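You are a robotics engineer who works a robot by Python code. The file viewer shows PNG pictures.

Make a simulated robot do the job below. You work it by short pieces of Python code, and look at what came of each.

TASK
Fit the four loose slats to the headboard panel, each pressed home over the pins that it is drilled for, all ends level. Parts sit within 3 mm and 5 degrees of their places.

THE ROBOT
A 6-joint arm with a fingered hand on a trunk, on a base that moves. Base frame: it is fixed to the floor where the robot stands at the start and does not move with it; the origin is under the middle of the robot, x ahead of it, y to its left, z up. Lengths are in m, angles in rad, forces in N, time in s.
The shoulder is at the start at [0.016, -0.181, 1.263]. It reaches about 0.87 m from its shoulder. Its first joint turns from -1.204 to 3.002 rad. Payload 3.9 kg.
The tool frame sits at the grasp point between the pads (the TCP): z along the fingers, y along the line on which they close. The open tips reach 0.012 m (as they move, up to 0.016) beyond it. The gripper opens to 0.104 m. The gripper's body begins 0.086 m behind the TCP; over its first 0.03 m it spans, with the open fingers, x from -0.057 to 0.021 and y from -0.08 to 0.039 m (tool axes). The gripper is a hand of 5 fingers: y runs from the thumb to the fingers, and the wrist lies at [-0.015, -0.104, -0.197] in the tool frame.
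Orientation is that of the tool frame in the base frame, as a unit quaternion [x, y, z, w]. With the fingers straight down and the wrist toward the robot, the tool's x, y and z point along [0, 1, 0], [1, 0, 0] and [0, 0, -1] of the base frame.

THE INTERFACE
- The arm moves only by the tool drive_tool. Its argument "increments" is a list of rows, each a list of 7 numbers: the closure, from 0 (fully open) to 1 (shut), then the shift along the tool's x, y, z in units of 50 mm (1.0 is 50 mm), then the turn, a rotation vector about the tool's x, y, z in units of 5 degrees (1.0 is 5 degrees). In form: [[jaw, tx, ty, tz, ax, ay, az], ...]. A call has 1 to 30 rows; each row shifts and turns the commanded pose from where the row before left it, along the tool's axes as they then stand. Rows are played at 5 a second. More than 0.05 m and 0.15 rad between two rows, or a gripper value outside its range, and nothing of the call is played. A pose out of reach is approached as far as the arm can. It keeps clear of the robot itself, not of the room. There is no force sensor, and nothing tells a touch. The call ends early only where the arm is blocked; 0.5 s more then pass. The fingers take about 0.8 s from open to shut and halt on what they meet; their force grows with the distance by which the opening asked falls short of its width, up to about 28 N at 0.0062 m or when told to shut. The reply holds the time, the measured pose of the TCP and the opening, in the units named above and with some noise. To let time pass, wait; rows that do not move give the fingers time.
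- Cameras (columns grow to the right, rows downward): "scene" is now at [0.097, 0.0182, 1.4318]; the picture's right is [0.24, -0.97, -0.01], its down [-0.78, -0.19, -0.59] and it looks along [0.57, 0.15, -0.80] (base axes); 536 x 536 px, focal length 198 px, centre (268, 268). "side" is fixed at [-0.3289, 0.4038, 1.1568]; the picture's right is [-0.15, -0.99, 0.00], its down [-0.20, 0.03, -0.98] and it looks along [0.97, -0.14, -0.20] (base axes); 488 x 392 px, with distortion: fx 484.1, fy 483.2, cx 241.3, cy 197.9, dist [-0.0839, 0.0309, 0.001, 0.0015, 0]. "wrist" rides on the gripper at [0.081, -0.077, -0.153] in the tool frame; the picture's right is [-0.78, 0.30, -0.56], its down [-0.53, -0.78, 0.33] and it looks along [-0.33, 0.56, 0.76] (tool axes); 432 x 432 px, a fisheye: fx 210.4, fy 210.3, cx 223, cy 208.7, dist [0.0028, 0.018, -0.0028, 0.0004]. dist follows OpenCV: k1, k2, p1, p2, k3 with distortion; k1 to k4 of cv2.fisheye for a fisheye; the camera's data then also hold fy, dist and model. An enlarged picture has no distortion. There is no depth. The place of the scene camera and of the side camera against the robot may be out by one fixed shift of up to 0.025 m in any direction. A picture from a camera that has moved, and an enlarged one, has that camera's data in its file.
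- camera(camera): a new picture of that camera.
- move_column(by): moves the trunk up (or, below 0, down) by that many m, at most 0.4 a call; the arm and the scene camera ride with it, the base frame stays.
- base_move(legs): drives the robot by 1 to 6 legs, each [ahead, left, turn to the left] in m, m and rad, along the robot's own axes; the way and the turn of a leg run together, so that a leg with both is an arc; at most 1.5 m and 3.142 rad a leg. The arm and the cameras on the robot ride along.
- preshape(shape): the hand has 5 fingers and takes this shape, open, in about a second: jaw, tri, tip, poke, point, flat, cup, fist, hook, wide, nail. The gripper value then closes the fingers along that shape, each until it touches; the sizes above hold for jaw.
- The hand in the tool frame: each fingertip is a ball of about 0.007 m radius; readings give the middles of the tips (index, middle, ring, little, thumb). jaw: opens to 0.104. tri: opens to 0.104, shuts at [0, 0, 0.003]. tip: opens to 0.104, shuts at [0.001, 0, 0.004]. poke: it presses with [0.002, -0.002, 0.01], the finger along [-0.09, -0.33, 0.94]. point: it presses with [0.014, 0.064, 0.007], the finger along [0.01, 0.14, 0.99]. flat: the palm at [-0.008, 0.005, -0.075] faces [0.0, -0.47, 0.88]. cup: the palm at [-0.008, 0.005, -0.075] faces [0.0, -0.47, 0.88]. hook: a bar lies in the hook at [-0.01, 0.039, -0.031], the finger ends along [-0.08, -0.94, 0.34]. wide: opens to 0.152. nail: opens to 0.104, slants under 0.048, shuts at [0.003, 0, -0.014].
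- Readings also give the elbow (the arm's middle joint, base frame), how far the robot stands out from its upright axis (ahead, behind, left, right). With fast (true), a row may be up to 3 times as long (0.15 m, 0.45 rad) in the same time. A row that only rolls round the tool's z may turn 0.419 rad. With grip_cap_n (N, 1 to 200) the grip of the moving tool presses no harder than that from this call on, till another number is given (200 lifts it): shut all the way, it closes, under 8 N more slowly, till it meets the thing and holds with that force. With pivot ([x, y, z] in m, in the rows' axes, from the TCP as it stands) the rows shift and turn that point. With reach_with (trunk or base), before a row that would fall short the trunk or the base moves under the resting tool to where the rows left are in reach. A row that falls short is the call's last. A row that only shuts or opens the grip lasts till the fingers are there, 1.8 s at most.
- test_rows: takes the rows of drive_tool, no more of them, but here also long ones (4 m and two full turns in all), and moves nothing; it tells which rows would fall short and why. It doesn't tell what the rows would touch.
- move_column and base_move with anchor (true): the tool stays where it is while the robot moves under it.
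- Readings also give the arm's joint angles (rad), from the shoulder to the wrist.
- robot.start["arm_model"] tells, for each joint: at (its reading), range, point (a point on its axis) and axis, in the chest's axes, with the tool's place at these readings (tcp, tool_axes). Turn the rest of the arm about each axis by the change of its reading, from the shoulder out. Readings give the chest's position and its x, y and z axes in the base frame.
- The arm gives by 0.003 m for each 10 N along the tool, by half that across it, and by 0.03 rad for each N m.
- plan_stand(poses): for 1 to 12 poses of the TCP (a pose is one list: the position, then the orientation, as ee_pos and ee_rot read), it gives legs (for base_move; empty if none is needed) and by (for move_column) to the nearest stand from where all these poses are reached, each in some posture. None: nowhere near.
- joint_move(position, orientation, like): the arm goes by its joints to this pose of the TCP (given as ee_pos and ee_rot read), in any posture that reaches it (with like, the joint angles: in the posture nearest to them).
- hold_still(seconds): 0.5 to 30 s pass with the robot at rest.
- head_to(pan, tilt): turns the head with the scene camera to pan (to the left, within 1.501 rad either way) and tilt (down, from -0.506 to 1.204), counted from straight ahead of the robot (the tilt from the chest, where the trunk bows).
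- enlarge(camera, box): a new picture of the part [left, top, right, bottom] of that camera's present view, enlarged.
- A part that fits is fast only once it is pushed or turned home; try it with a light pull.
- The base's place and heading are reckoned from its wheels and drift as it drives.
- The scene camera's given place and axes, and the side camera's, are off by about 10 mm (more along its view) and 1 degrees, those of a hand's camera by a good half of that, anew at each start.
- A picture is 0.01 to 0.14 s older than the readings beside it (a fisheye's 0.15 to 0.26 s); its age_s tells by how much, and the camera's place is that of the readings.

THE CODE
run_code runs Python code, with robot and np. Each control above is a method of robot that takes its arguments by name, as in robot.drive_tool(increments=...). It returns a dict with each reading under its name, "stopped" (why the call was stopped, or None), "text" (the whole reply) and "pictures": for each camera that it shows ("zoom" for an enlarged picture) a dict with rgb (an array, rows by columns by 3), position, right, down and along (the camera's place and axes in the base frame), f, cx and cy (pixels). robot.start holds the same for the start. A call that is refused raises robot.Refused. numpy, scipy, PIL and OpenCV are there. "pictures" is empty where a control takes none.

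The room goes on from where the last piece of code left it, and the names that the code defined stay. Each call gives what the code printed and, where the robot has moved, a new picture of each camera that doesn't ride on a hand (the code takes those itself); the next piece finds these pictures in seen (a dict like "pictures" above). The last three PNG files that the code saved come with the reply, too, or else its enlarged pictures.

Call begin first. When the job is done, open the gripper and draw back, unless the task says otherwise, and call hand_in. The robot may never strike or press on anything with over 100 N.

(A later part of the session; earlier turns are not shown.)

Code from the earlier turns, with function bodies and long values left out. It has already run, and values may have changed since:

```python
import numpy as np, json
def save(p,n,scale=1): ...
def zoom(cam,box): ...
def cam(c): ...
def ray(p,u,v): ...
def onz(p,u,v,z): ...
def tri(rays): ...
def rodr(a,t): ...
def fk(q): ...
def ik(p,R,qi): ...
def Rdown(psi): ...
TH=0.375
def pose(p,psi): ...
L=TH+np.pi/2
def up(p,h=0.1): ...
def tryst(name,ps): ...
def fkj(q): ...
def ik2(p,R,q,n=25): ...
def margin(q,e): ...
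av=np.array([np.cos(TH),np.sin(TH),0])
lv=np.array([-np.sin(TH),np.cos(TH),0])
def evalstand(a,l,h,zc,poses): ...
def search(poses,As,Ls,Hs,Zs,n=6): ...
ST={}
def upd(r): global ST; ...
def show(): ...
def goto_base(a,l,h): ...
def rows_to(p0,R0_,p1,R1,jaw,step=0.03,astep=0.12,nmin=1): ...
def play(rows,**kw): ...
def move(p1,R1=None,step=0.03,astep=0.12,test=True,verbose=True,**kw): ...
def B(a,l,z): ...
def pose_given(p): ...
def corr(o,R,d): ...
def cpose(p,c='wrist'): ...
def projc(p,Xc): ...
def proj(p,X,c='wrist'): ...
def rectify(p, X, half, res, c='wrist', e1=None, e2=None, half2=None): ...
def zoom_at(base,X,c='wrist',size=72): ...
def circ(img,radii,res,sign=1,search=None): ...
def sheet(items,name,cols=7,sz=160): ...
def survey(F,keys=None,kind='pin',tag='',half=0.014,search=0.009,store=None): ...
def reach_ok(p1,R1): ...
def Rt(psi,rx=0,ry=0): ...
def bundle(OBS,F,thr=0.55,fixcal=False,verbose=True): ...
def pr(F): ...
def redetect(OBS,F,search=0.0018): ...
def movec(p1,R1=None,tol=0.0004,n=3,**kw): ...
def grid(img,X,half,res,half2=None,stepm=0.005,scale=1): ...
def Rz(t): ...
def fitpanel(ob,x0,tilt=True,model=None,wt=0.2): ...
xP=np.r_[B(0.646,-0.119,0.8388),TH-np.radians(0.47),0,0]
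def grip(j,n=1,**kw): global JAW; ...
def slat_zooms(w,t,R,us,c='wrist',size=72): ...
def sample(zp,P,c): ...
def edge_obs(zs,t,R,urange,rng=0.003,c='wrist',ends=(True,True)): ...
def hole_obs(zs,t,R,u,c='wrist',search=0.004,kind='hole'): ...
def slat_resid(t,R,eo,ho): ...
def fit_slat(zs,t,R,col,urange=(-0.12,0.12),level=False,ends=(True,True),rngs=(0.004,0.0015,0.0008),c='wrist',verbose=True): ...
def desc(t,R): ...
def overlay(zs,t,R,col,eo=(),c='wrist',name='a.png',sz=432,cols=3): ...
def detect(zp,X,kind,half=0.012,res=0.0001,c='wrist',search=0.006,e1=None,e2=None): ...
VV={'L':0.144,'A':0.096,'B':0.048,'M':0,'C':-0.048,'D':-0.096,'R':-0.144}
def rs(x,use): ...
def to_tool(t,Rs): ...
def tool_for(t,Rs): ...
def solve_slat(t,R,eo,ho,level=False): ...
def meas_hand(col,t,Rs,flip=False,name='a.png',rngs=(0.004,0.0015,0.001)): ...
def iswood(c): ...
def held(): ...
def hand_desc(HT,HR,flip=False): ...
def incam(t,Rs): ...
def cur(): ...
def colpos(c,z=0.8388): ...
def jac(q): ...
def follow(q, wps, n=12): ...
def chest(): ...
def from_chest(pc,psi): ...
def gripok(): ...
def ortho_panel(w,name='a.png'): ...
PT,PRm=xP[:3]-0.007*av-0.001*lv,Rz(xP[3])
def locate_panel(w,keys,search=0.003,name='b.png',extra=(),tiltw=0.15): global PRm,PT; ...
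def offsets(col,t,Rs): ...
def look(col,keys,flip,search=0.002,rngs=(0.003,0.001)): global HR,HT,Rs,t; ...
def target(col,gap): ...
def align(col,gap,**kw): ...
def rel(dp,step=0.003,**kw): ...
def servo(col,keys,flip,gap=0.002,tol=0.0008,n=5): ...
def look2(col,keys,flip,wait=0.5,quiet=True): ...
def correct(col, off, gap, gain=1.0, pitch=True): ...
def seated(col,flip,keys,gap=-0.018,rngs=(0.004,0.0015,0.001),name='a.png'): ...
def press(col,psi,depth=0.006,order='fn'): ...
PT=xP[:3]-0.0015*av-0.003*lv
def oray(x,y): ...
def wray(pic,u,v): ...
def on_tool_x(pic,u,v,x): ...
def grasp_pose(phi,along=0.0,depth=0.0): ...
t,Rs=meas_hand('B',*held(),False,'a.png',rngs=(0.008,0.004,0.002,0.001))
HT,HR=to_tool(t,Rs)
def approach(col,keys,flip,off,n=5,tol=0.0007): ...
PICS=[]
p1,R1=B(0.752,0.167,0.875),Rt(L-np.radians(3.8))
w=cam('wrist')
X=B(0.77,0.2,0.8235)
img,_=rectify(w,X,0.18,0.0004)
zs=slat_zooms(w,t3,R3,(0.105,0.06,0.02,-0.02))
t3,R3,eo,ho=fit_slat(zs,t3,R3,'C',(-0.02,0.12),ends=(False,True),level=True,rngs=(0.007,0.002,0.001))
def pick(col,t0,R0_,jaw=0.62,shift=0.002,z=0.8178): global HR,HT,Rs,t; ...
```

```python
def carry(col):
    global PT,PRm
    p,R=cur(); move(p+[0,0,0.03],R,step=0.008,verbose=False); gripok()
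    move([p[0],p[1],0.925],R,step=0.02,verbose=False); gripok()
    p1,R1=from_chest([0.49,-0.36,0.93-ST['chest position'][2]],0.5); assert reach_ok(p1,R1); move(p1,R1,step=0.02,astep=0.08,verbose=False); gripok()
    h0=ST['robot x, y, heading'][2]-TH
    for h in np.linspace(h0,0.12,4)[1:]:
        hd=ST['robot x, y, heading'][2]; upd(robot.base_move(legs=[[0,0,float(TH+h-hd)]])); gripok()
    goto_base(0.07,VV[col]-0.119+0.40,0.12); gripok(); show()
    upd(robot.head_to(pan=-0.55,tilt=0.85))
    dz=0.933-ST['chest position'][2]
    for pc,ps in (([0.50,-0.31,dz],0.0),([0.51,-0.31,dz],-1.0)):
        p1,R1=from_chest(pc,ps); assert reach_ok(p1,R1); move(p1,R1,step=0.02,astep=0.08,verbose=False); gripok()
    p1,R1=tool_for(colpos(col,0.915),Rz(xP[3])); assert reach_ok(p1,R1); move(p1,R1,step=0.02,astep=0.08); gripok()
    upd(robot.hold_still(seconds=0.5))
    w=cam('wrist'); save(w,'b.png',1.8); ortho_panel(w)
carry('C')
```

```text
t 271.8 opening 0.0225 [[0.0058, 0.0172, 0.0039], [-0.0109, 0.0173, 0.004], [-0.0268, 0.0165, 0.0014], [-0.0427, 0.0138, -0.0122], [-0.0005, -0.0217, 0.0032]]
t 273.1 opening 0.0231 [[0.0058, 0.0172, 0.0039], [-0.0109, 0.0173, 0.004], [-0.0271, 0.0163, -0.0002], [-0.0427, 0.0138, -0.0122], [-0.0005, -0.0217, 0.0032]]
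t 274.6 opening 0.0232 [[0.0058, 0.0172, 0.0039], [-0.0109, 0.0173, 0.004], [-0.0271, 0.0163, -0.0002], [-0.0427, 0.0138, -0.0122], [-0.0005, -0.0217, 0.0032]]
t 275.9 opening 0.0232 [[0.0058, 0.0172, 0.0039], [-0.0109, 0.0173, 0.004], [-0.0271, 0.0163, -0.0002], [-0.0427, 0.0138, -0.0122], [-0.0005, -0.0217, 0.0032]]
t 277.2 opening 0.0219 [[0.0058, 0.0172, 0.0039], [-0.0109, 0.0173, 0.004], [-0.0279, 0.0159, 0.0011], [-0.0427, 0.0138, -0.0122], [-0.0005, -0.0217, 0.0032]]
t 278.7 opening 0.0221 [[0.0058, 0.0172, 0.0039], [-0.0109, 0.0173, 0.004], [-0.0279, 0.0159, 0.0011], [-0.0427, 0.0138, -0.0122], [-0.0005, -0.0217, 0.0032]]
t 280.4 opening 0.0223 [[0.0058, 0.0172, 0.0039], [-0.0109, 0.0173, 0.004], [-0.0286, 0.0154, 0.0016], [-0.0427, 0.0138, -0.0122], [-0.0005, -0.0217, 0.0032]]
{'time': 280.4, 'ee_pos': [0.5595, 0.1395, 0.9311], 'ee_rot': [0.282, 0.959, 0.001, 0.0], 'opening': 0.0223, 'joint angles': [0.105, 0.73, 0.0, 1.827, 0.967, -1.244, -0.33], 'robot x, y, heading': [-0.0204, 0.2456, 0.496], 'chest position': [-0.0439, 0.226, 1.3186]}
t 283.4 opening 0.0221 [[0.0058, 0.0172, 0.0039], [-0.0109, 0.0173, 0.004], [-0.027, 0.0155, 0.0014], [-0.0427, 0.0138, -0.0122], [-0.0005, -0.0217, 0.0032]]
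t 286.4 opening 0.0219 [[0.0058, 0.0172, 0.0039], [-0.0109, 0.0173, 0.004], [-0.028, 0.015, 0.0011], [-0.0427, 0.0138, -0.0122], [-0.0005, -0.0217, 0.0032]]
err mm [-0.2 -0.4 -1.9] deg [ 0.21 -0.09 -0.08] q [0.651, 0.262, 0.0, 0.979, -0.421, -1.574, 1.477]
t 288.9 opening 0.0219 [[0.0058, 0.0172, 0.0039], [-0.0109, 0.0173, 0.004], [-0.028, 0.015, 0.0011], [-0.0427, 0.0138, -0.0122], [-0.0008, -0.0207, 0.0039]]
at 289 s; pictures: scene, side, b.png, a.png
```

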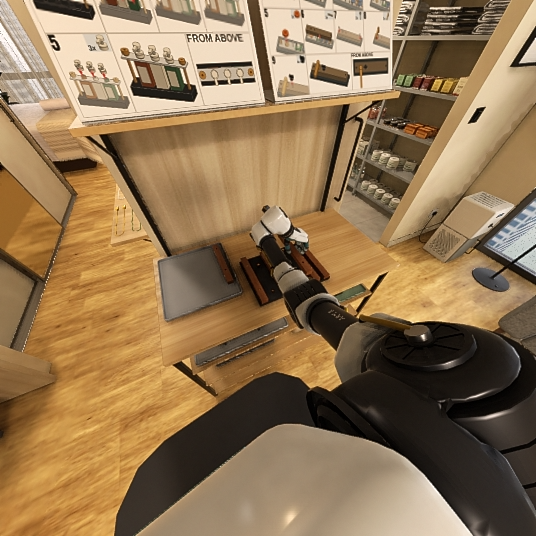

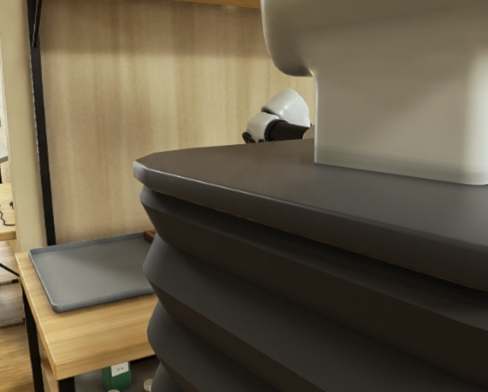

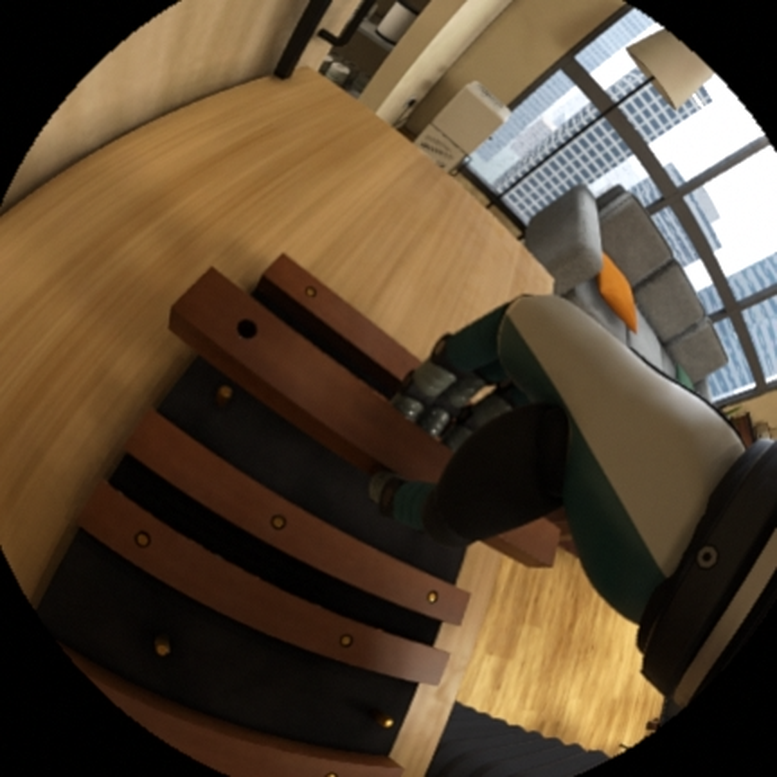

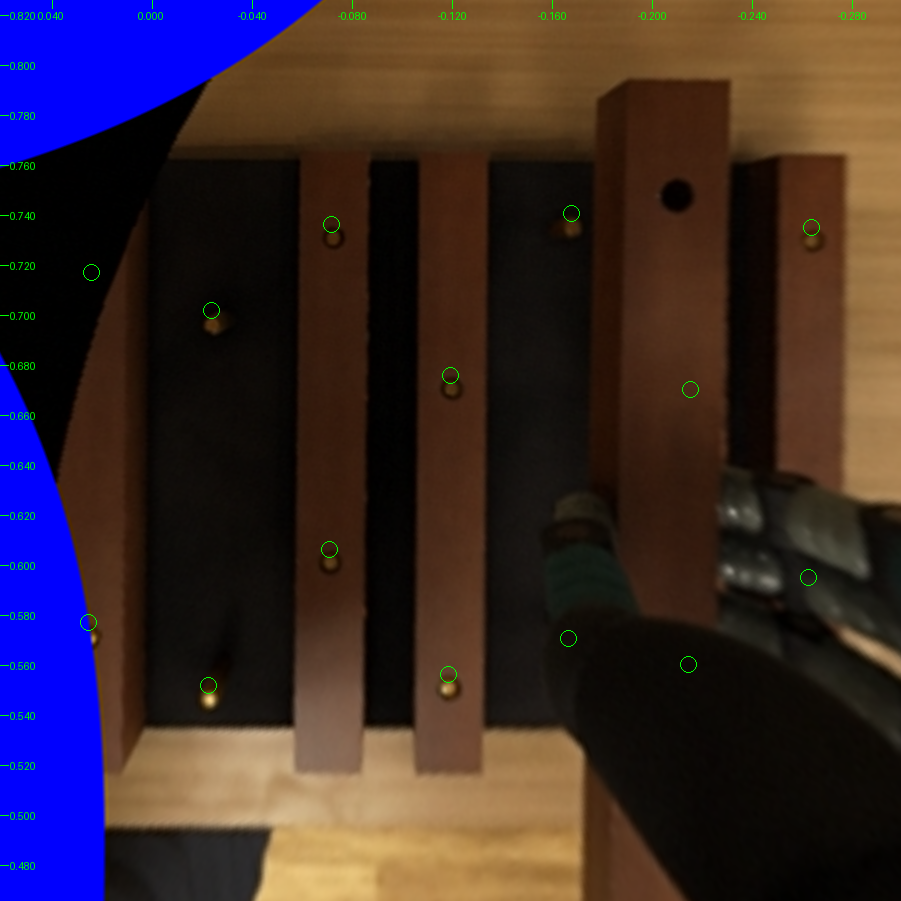

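```python
PT,PRm=xP[:3]-0.0055*av-0.0005*lv,Rz(xP[3])
KC=['Mf','Mn','Bf','Bn','Af','Rf']
off=look2('C',KC,True,quiet=False)
align('C',0.02,step=0.01,verbose=False); off=look2('C',KC,True)
ok,off=approach('C',KC,True,off,n=6)
if ok:
    rel([0,0,-(off[:,2].mean()+0.005)],step=0.002); off=look2('C',KC,True,quiet=False)
```

```text
C {'topl': 25, 'botl': 21, 'topr': 21, 'end-1': 3, 'end1': 3} holes [(0.84, np.float64(4.3))] med|r| 0.050 max 0.79 hole res [ 0.04 -0.03  0.03]
289.9 tool mm [-10.34  -1.58  -4.73] rot deg (tool xyz) [-0.18  1.37  3.36] open 0.0219
panel a 0.6405 l -0.1195 z 0.8381 yaw -0.39 pitch(far up) 0.05 roll(left up) 0.11 | pins {'Mf': 0.06, 'Mn': 0.02, 'Bf': 0.01, 'Bn': 0.08, 'Af': 0.03, 'Rf': 0.23} edges 57 med 0.04
    hole-pin mm (u,v,gap): near [ 4.79  0.18 52.19] far [ 4.7   0.39 57.8 ] roll 0.73
  ee_pos minus camera-derived [-0.3  0.4  1.6]
292.3 tool mm [-10.18  -1.54  -4.61] rot deg (tool xyz) [-0.03  1.27  3.65] open 0.0219 | pins 6
    hole-pin mm (u,v,gap): near [-1.12 -0.91 20.01] far [-1.12 -1.5  19.85] roll 0.19
  ee_pos minus camera-derived [ 1.1 -1.5  0.8]
293.6 tool mm [-9.91 -1.68 -4.67] rot deg (tool xyz) [-0.16  1.29  4.34] open 0.0219 | pins 6
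    hole-pin mm (u,v,gap): near [0.22 1.97 9.85] far [ 0.2  -0.64  9.9 ] roll 0.07
    cmd mm [-0.18 -0.56 -7.88] yaw 0.75 pitch 0.00
294.8 tool mm [-9.85 -1.66 -4.67] rot deg (tool xyz) [-0.08  1.22  4.38] open 0.0219 | pins 6
    hole-pin mm (u,v,gap): near [-0.06  0.64  2.42] far [-0.06  0.08  1.94] roll 0.24
aligned
C {'topl': 25, 'botl': 22, 'topr': 20, 'end-1': 3, 'end1': 3} holes [(0.84, np.float64(4.3))] med|r| 0.042 max 0.20 hole res [0.04 0.   0.01]
296.5 tool mm [-9.78 -1.65 -4.67] rot deg (tool xyz) [-0.22  1.21  4.33] open 0.0219
panel a 0.6416 l -0.1194 z 0.8401 yaw -0.42 pitch(far up) 0.00 roll(left up) 0.02 | pins {'Mf': 0.06, 'Mn': 0.03, 'Bf': 0.05, 'Bn': 0.1, 'Af': 0.06, 'Rf': 0.02} edges 37 med 0.05
    hole-pin mm (u,v,gap): near [-0.41  0.42 -5.82] far [-0.41 -0.03 -6.28] roll 0.07
at 297 s; pictures: scene, side, a.png, b.png
```

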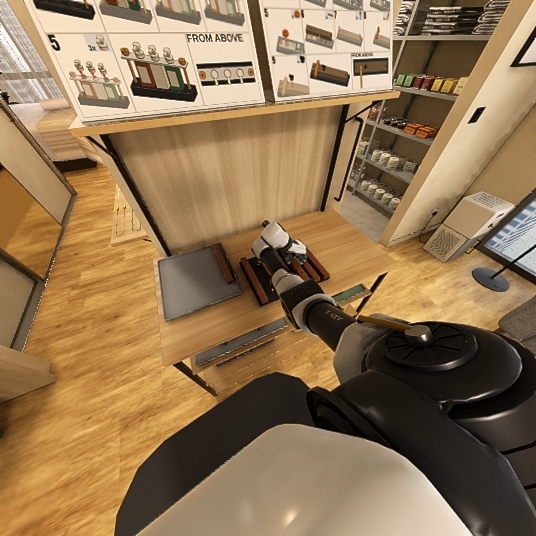

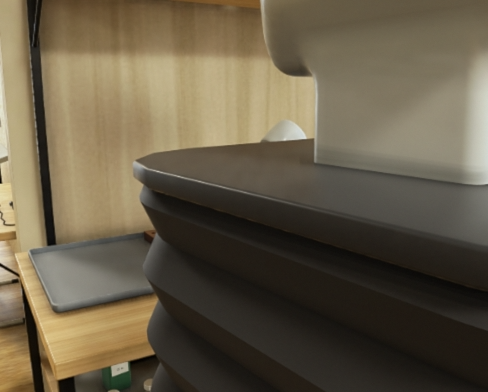

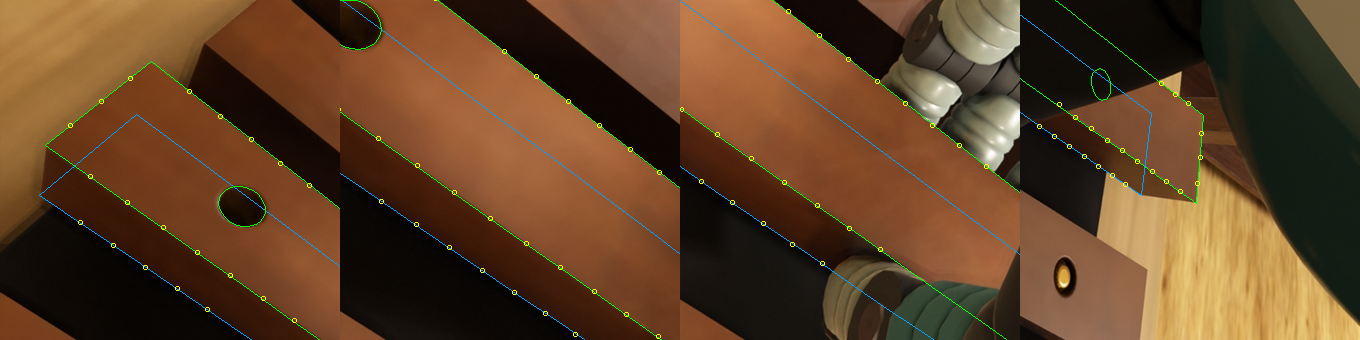

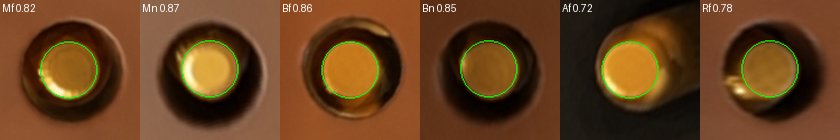

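```python
correct('C',off,-0.012,gain=0.5); off=look2('C',KC,True)
assert off[:,2].max()<-0.008
grip(0.68,3)
rel([0,0,0.035],step=0.008); upd(robot.hold_still(seconds=0.5))
off=seated('C',True,KC,gap=-0.018)
```

```text
cmd mm [ 0.21 -0.1  -5.95] yaw 0.07 pitch 0.00
297.7 tool mm [-10.03  -1.49  -4.7 ] rot deg (tool xyz) [-0.48  1.27  4.23] open 0.0219 | pins 6
    hole-pin mm (u,v,gap): near [ -0.36   0.46 -10.83] far [ -0.36   0.3  -11.18] roll -0.20
jaw 0.68 opening 0.0316 [[0.006, 0.0222, 0.0037], [-0.0117, 0.0231, 0.0029], [-0.0285, 0.0209, 0.0011], [-0.0429, 0.0192, -0.0121], [0.0004, -0.0257, 0.0031]]
panel a 0.6389 l -0.1188 z 0.8391 yaw -0.42 pitch(far up) 0.03 roll(left up) 0.04 | pins {'Mf': 0.1, 'Mn': 0.04, 'Bf': 0.04, 'Bn': 0.12, 'Af': 0.03, 'Rf': 0.08} edges 39 med 0.05
C {'topl': 22, 'botl': 24, 'topr': 22, 'end-1': 3, 'end1': 3} holes [(0.83, np.float64(4.3))] med|r| 0.041 max 1.19 hole res [0.59 0.11 0.08]
hole-pin mm (u,v,gap): near [  0.16  -0.4  -19.77] far [  0.16  -0.31 -20.33] roll -0.11
at 301 s; pictures: scene, side, b.png, a.png
```

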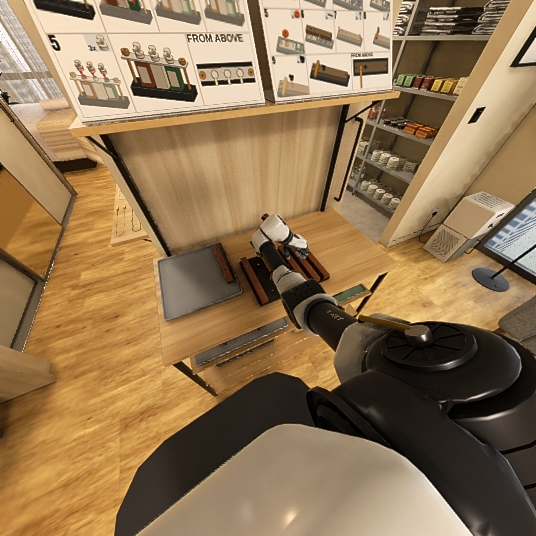

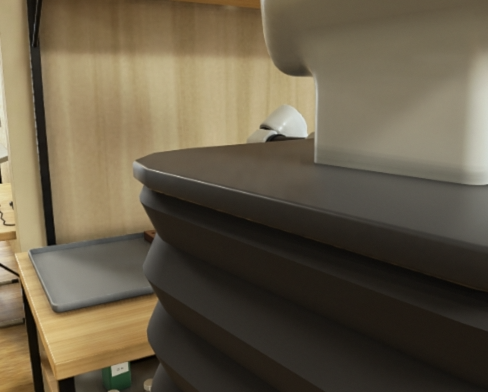

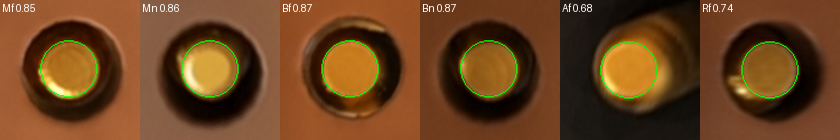

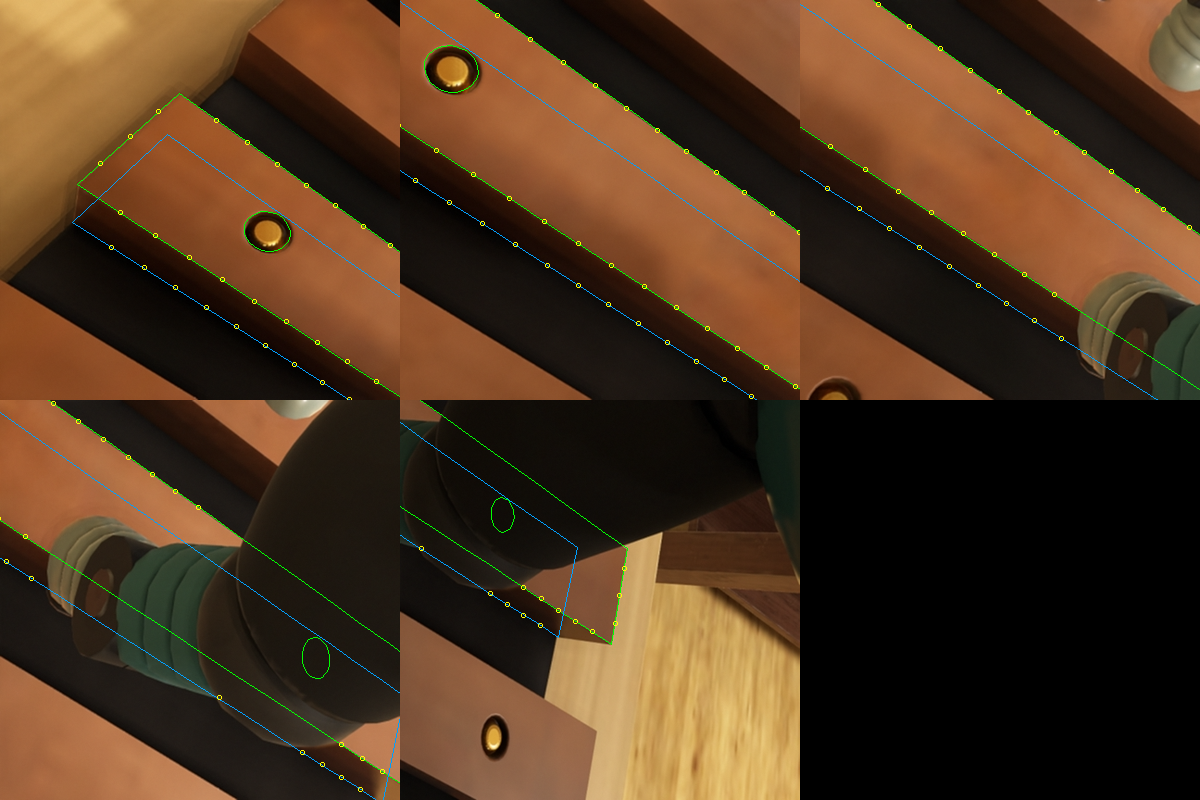

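```python
def unflip():
    p,R=cur(); move([p[0],p[1],0.94],R,verbose=False)
    grip(0.55,2)
    for pc,ps in (([0.51,-0.31,-0.37],-1.0),([0.50,-0.31,-0.37],0.0),([0.52,-0.33,-0.37],0.6)):
        p1,R1=from_chest(pc,ps); assert reach_ok(p1,R1); move(p1,R1,verbose=False)
unflip()
print('s4'); search([(B(0.80,0.116,0.817),L),(B(0.80,0.15,0.817),L),(B(0.80,0.15,0.92),L)],(0.09,0.105),(0.08,0.13,0.18),(0.8,0.9,1.0,1.1),(1.318,),6)
goto_base(0.10,0.13,0.95); show()
upd(robot.head_to(pan=-0.9,tilt=0.85))
t4,R4=B(0.803,0.112,0.8235),Rz(TH+np.pi)
VW=[]
for p1 in (B(0.80,0.19,0.87),B(0.795,0.112,0.865)):
    assert reach_ok(p1,Rt(L)); move(p1,Rt(L)); upd(robot.hold_still(seconds=0.5))
    w=cam('wrist'); VW.append((w,zoom_at(w,B(0.76,0.09,0.815))))
zs=slat_zooms(w,t4,R4,(0.105,0.06,0.02,-0.02))
t4,R4,eo,ho=fit_slat(zs,t4,R4,'A',(-0.02,0.12),ends=(False,True),level=True,rngs=(0.007,0.002,0.001)); print(desc(t4,R4)); overlay(zs,t4,R4,'A',eo,cols=2)
items=[]
for w_,zp in VW:
    X=B(0.76,0.095,0.815); img,_=rectify(zp,X,0.03,0.0001); items.append(('',grid(img,X,0.03,0.0001))); o=cpose(zp)[0]; print('camera',o@av,o@lv,o[2])
sheet(items,'b.png',cols=2,sz=601)
```

```text
jaw 0.55 opening 0.046 [[0.0058, 0.0297, 0.0042], [-0.0114, 0.0316, 0.0043], [-0.0275, 0.0312, 0.0004], [-0.0429, 0.0335, -0.0126], [-0.0002, -0.0315, 0.0039]]
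s4
(0.71, 0.105, 0.08, 1.1, 1.318, array([0.71, 0.71, 0.98]))
(0.63, 0.105, 0.13, 1.0, 1.318, array([0.63, 0.64, 0.96]))
(0.61, 0.105, 0.08, 1.0, 1.318, array([0.64, 0.61, 0.84]))
(0.57, 0.105, 0.18, 1.0, 1.318, array([0.57, 0.62, 0.81]))
(0.56, 0.09, 0.08, 1.1, 1.318, array([0.57, 0.56, 0.95]))
(0.53, 0.09, 0.13, 1.1, 1.318, array([0.53, 0.56, 0.72]))
{'time': 312.6, 'ee_pos': [0.4908, 0.5475, 0.9485], 'ee_rot': [-0.169, 0.986, -0.002, -0.001], 'opening': 0.046, 'joint angles': [0.271, 0.565, 0.0, 1.775, 0.885, -1.426, -0.433], 'robot x, y, heading': [0.0455, 0.1526, 1.32], 'chest position': [0.0448, 0.1263, 1.3193]}
err mm [-1.  -1.1  0.7] deg [ 0.13  0.01 -0.23] q [0.401, 0.808, 0.0, 1.049, 1.286, -1.248, -1.082]
err mm [ 0.2 -0.8 -0.5] deg [0.22 0.02 0.3 ] q [0.192, 0.979, 0.0, 1.089, 1.548, -1.178, -1.178]
A {'topl': 18, 'botl': 19, 'topr': 20, 'end1': 3} holes [(0.82, np.float64(4.3))] med|r| 0.053 max 0.69 hole res [-0.34  0.   -0.  ]
a 0.8042 l 0.1096 z 0.8226 yaw 179.69 pitch(far up) 0.00 roll(left up) -0.00
camera 0.7235569056971302 0.11667662904651038 1.0139796910396044
camera 0.7202406350153195 0.037959532341651864 1.0077810095078494
at 318 s; pictures: scene, side, a.png, b.png
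```

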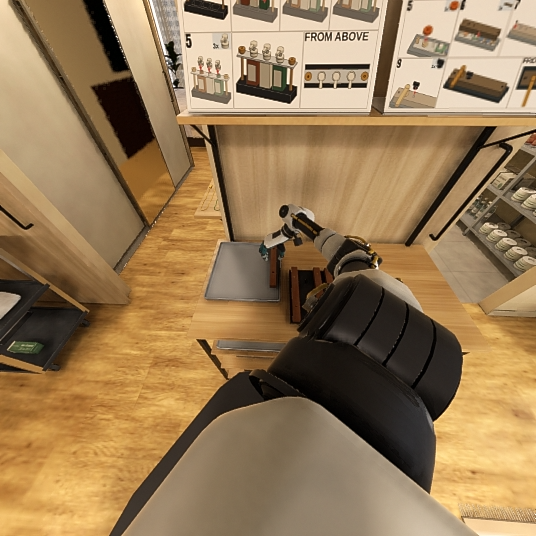

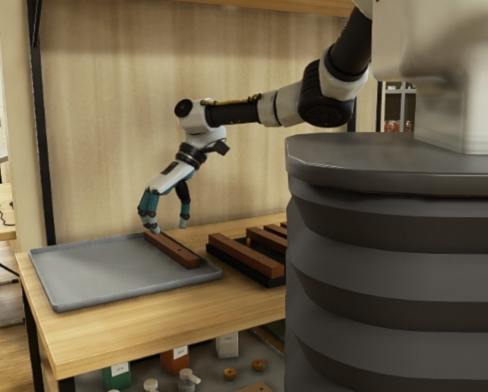

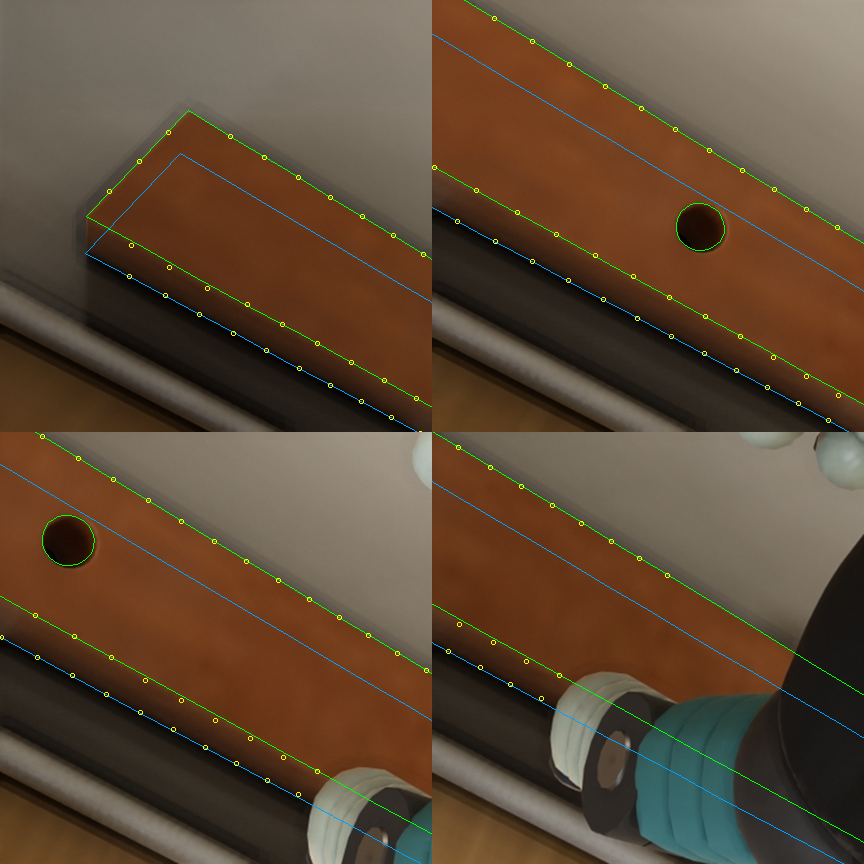

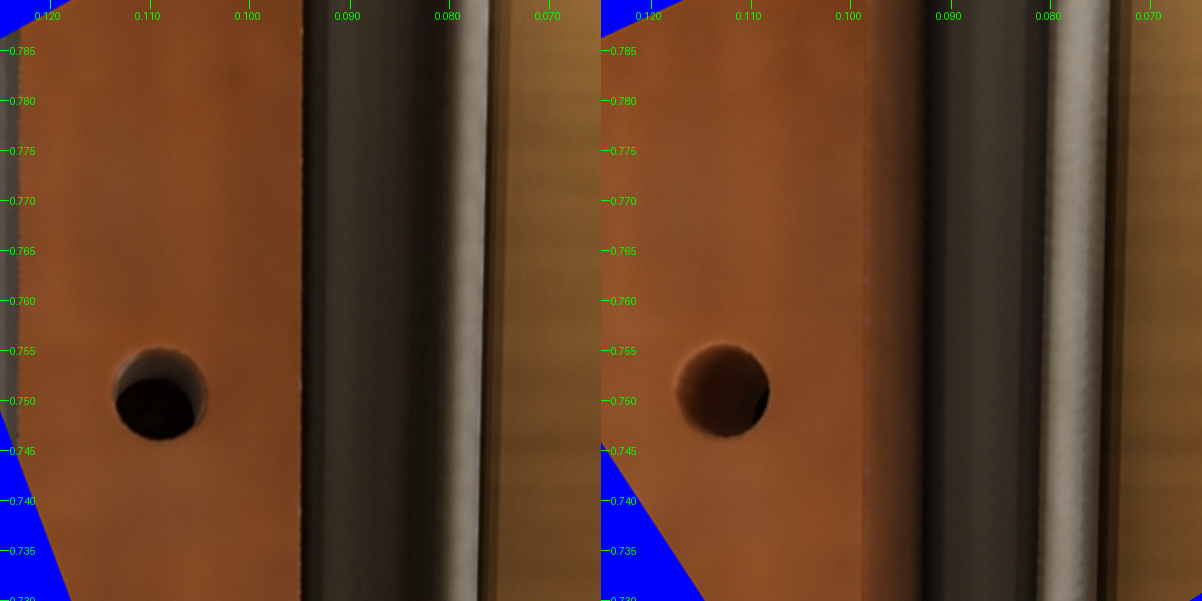

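```python
grip(0.58,2); ty=ST['fingertips'][4][1]
Rg=Rt(L-0.005)
pg=B(0.8035,0.0961-0.007-0.0035-ty,0.8245)
move(pg+[0,0,0.015],Rg,step=0.01); upd(robot.hold_still(seconds=0.5))
move(pg,Rg,step=0.004); upd(robot.hold_still(seconds=0.5))
save(zoom_at(cam('wrist'),pg,size=130),'b.png',1.3)
rel(0.021*lv,step=0.003); rel(-0.004*lv,step=0.004); rel([0,0,0.04],step=0.008); upd(robot.hold_still(seconds=0.5))
w=cam('wrist')
X=B(0.79,0.15,0.8235)
img,_=rectify(w,X,0.16,0.0004); grid(img,X,0.16,0.0004,stepm=0.02).save('c.png')
t4=B(0.804,0.1245,0.823)
zs=slat_zooms(w,t4,R4,(0.105,0.06,0.02,-0.02))
t4,R4,eo,ho=fit_slat(zs,t4,R4,'A',(-0.02,0.12),ends=(False,True),level=True,rngs=(0.008,0.003,0.001)); print(desc(t4,R4)); overlay(zs,t4,R4,'A',eo,cols=2)
```

```text
jaw 0.58 opening 0.0428 [[0.0062, 0.0291, 0.0039], [-0.0115, 0.0294, 0.0036], [-0.028, 0.0298, 0.0], [-0.0432, 0.0319, -0.0122], [0.0002, -0.0293, 0.0029]]
err mm [ 1.1 -0.8 -2.1] deg [-0.3   0.04  0.01] q [0.344, 0.887, 0.0, 0.887, 1.44, -1.222, -1.288]
err mm [0.4 0.5 2.4] deg [-0.31 -0.04 -0.05] q [0.382, 0.859, 0.0, 0.819, 1.415, -1.218, -1.335]
A {'topl': 19, 'botl': 20, 'topr': 20, 'end1': 3} holes [(0.81, np.float64(4.3))] med|r| 0.041 max 1.08 hole res [-0.54 -0.04  0.  ]
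a 0.8033 l 0.1284 z 0.8219 yaw -178.04 pitch(far up) 0.00 roll(left up) -0.00
at 328 s; pictures: scene, side, b.png, c.png, a.png
```

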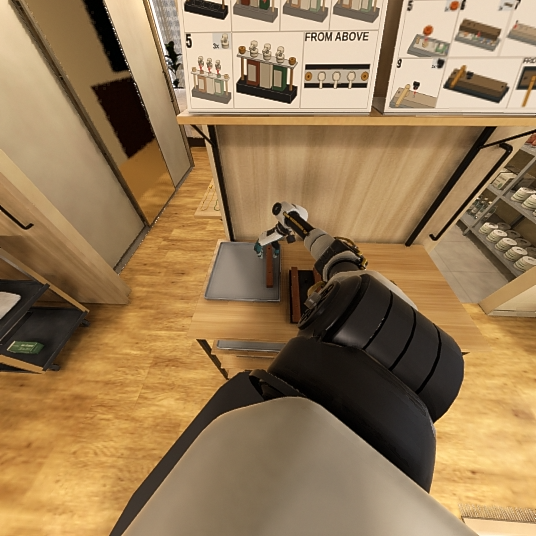

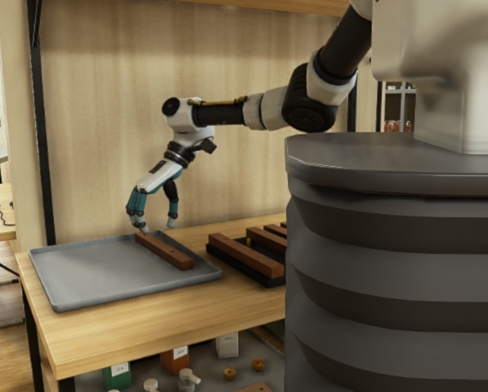

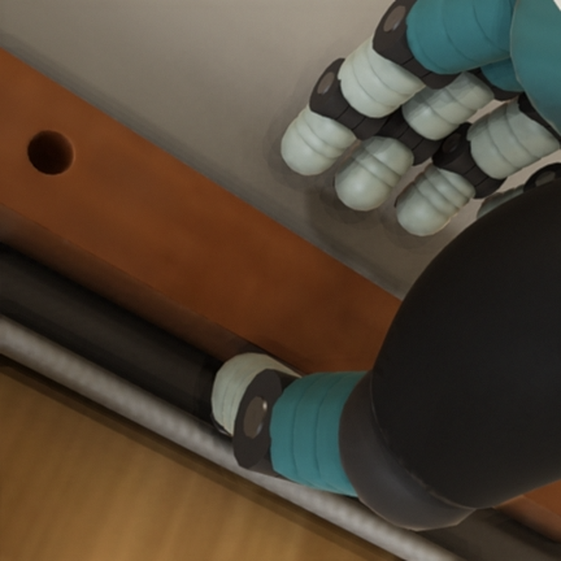

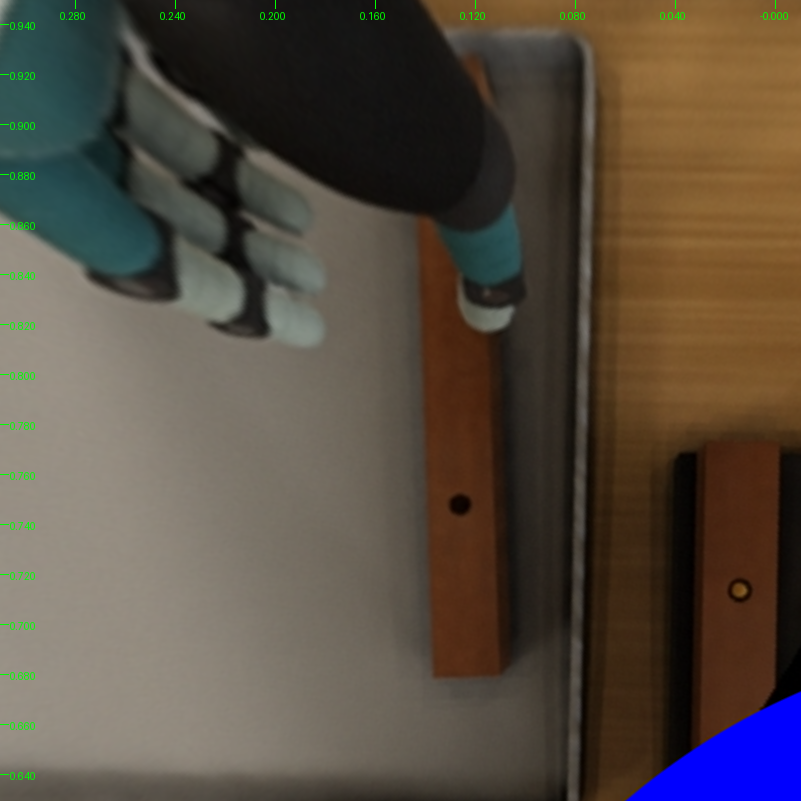

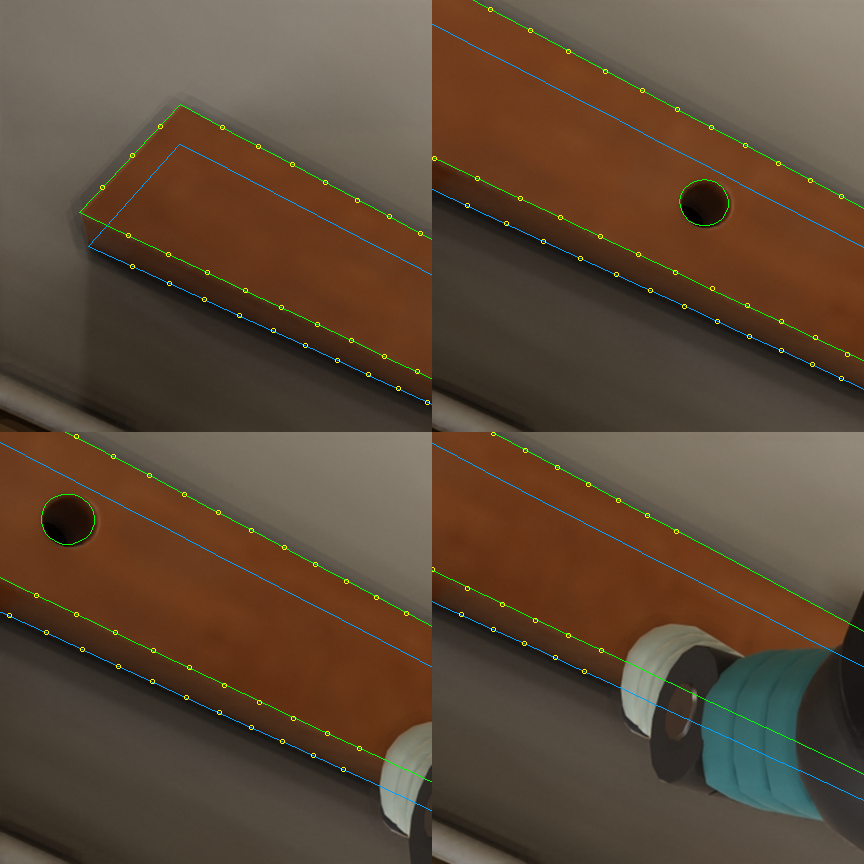

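```python
pick('A',t4,R4,jaw=0.60,shift=0.0)
```

```text
jaw 0.6 opening 0.0407 [[0.0055, 0.0282, 0.0036], [-0.0115, 0.0279, 0.0043], [-0.0278, 0.0293, -0.0002], [-0.0429, 0.03, -0.0121], [0.0003, -0.0287, 0.0029]]
err mm [ 3.2 -0.3  0.3] deg [ 0.19 -0.17 -0.32] q [0.333, 0.878, 0.0, 0.93, 1.44, -1.237, -1.299]
err mm [-1.6 -1.1  1.9] deg [ 0.22 -0.05  0.14] q [0.349, 0.853, 0.0, 0.892, 1.426, -1.236, -1.333]
err mm [ 0.2  0.  -0.7] deg [0.25 0.01 0.22] q [0.414, 0.822, 0.0, 0.785, 1.393, -1.239, -1.403]
at grasp [ 0.  -0.3 -0.9] [[0.0055, 0.0282, 0.0036], [-0.0115, 0.0279, 0.0043], [-0.0278, 0.0293, -0.0002], [-0.0429, 0.03, -0.0121], [0.0003, -0.0287, 0.0029]]
jaw 0.68 opening 0.0323 [[0.006, 0.022, 0.0034], [-0.0109, 0.0249, 0.0039], [-0.0276, 0.024, -0.0002], [-0.0431, 0.0276, -0.0124], [0.0006, -0.0216, 0.0028]]
jaw 1.0 opening 0.0221 [[0.0065, 0.0174, 0.0035], [-0.0108, 0.0172, 0.0037], [-0.0278, 0.0147, 0.0007], [-0.043, 0.0137, -0.012], [0.001, -0.0208, 0.0034]]
t 338.2 opening 0.0222 [[0.0065, 0.0174, 0.0035], [-0.0108, 0.0172, 0.0037], [-0.0267, 0.0152, 0.0007], [-0.043, 0.0137, -0.012], [0.001, -0.0208, 0.0034]]
A {'topl': 24, 'botl': 20, 'topr': 19, 'end-1': 3, 'end1': 3} holes [(0.78, np.float64(4.2)), (0.83, np.float64(4.3))] med|r| 0.008 max 0.18 hole res [ 0.05 -0.01  0.05 -0.03  0.01  0.  ]
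a 0.8023 l 0.1262 z 0.8301 yaw 179.31 pitch(far up) 0.18 roll(left up) -0.13 | in tool [-8.4 -1.7 -6.5] open 0.0222
tool mm [-8.44 -1.74 -6.49] rot deg (tool xyz) [-0.03  0.28  3.98]
at 338 s; pictures: scene, side, b.png, a.png
```

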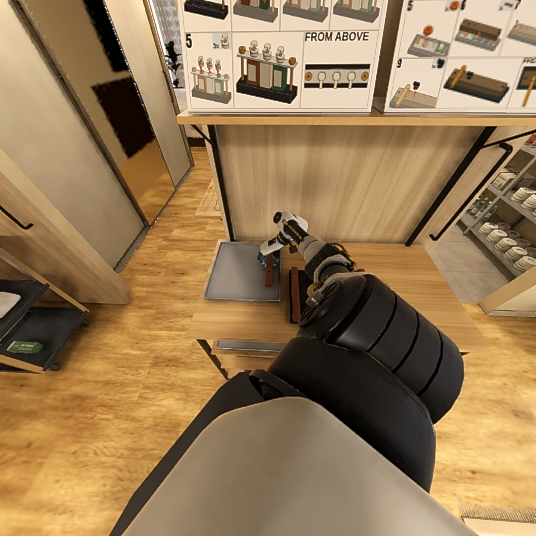

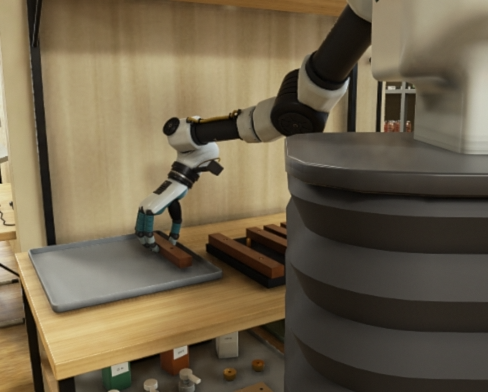

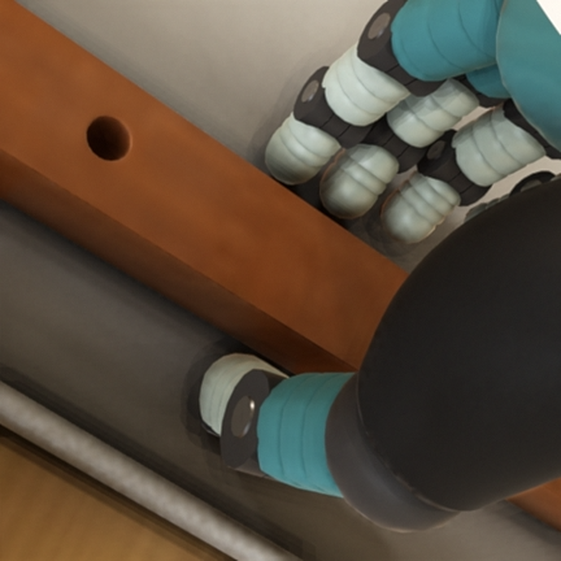

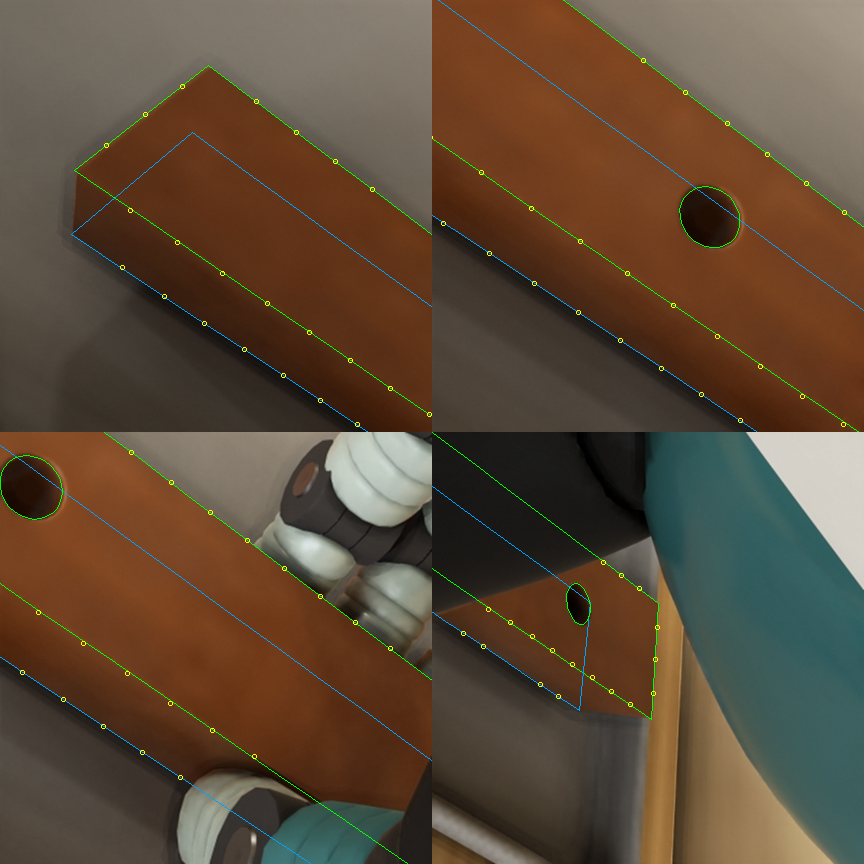

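```python
carry('A')
```

```text
t 340.1 opening 0.0222 [[0.0065, 0.0174, 0.0035], [-0.0108, 0.0172, 0.0037], [-0.0282, 0.0158, 0.0014], [-0.043, 0.0137, -0.012], [0.0006, -0.0213, 0.003]]
t 341.4 opening 0.0222 [[0.0065, 0.0174, 0.0035], [-0.0108, 0.0172, 0.0037], [-0.0282, 0.0158, 0.0014], [-0.043, 0.0137, -0.012], [0.0006, -0.0213, 0.003]]
t 344.8 opening 0.022 [[0.0065, 0.0174, 0.0035], [-0.0101, 0.017, 0.0046], [-0.0282, 0.0158, 0.0014], [-0.043, 0.0137, -0.012], [0.0006, -0.0213, 0.003]]
t 346.3 opening 0.022 [[0.0065, 0.0174, 0.0035], [-0.0101, 0.017, 0.0046], [-0.0282, 0.0158, 0.0014], [-0.043, 0.0137, -0.012], [0.0006, -0.0213, 0.003]]
t 347.8 opening 0.0221 [[0.0065, 0.0174, 0.0035], [-0.0101, 0.017, 0.0046], [-0.0282, 0.0158, 0.0014], [-0.043, 0.0137, -0.012], [0.0012, -0.0209, 0.003]]
t 348.9 opening 0.0221 [[0.0065, 0.0174, 0.0035], [-0.0101, 0.017, 0.0046], [-0.0282, 0.0158, 0.0014], [-0.043, 0.0137, -0.012], [0.0012, -0.0209, 0.003]]
t 350.6 opening 0.0221 [[0.0065, 0.0174, 0.0035], [-0.0101, 0.017, 0.0046], [-0.0282, 0.0158, 0.0014], [-0.043, 0.0137, -0.012], [0.0012, -0.0209, 0.003]]
{'time': 350.6, 'ee_pos': [0.5035, 0.281, 0.9316], 'ee_rot': [0.284, 0.959, -0.003, 0.003], 'opening': 0.0221, 'joint angles': [0.115, 0.71, 0.0, 1.82, 0.942, -1.258, -0.33], 'robot x, y, heading': [-0.0753, 0.3791, 0.498], 'chest position': [-0.1019, 0.3669, 1.3183]}
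t 353.9 opening 0.0222 [[0.0065, 0.0174, 0.0035], [-0.0105, 0.0171, 0.0045], [-0.0282, 0.0158, 0.0014], [-0.043, 0.0137, -0.012], [0.0012, -0.0209, 0.003]]
t 357.3 opening 0.0204 [[0.0078, 0.0156, 0.004], [-0.0105, 0.0171, 0.0045], [-0.0282, 0.0158, 0.0014], [-0.043, 0.0137, -0.012], [0.0, -0.0211, 0.003]]
err mm [-0.2  0.8  1. ] deg [0.12 0.08 0.36] q [0.67, 0.257, 0.0, 0.944, -0.442, -1.56, 1.463]
t 359.7 opening 0.0203 [[0.0067, 0.0174, 0.0045], [-0.0105, 0.0171, 0.0045], [-0.0282, 0.0158, 0.0014], [-0.043, 0.0137, -0.012], [0.0, -0.0211, 0.003]]
at 360 s; pictures: scene, side, b.png, a.png
```

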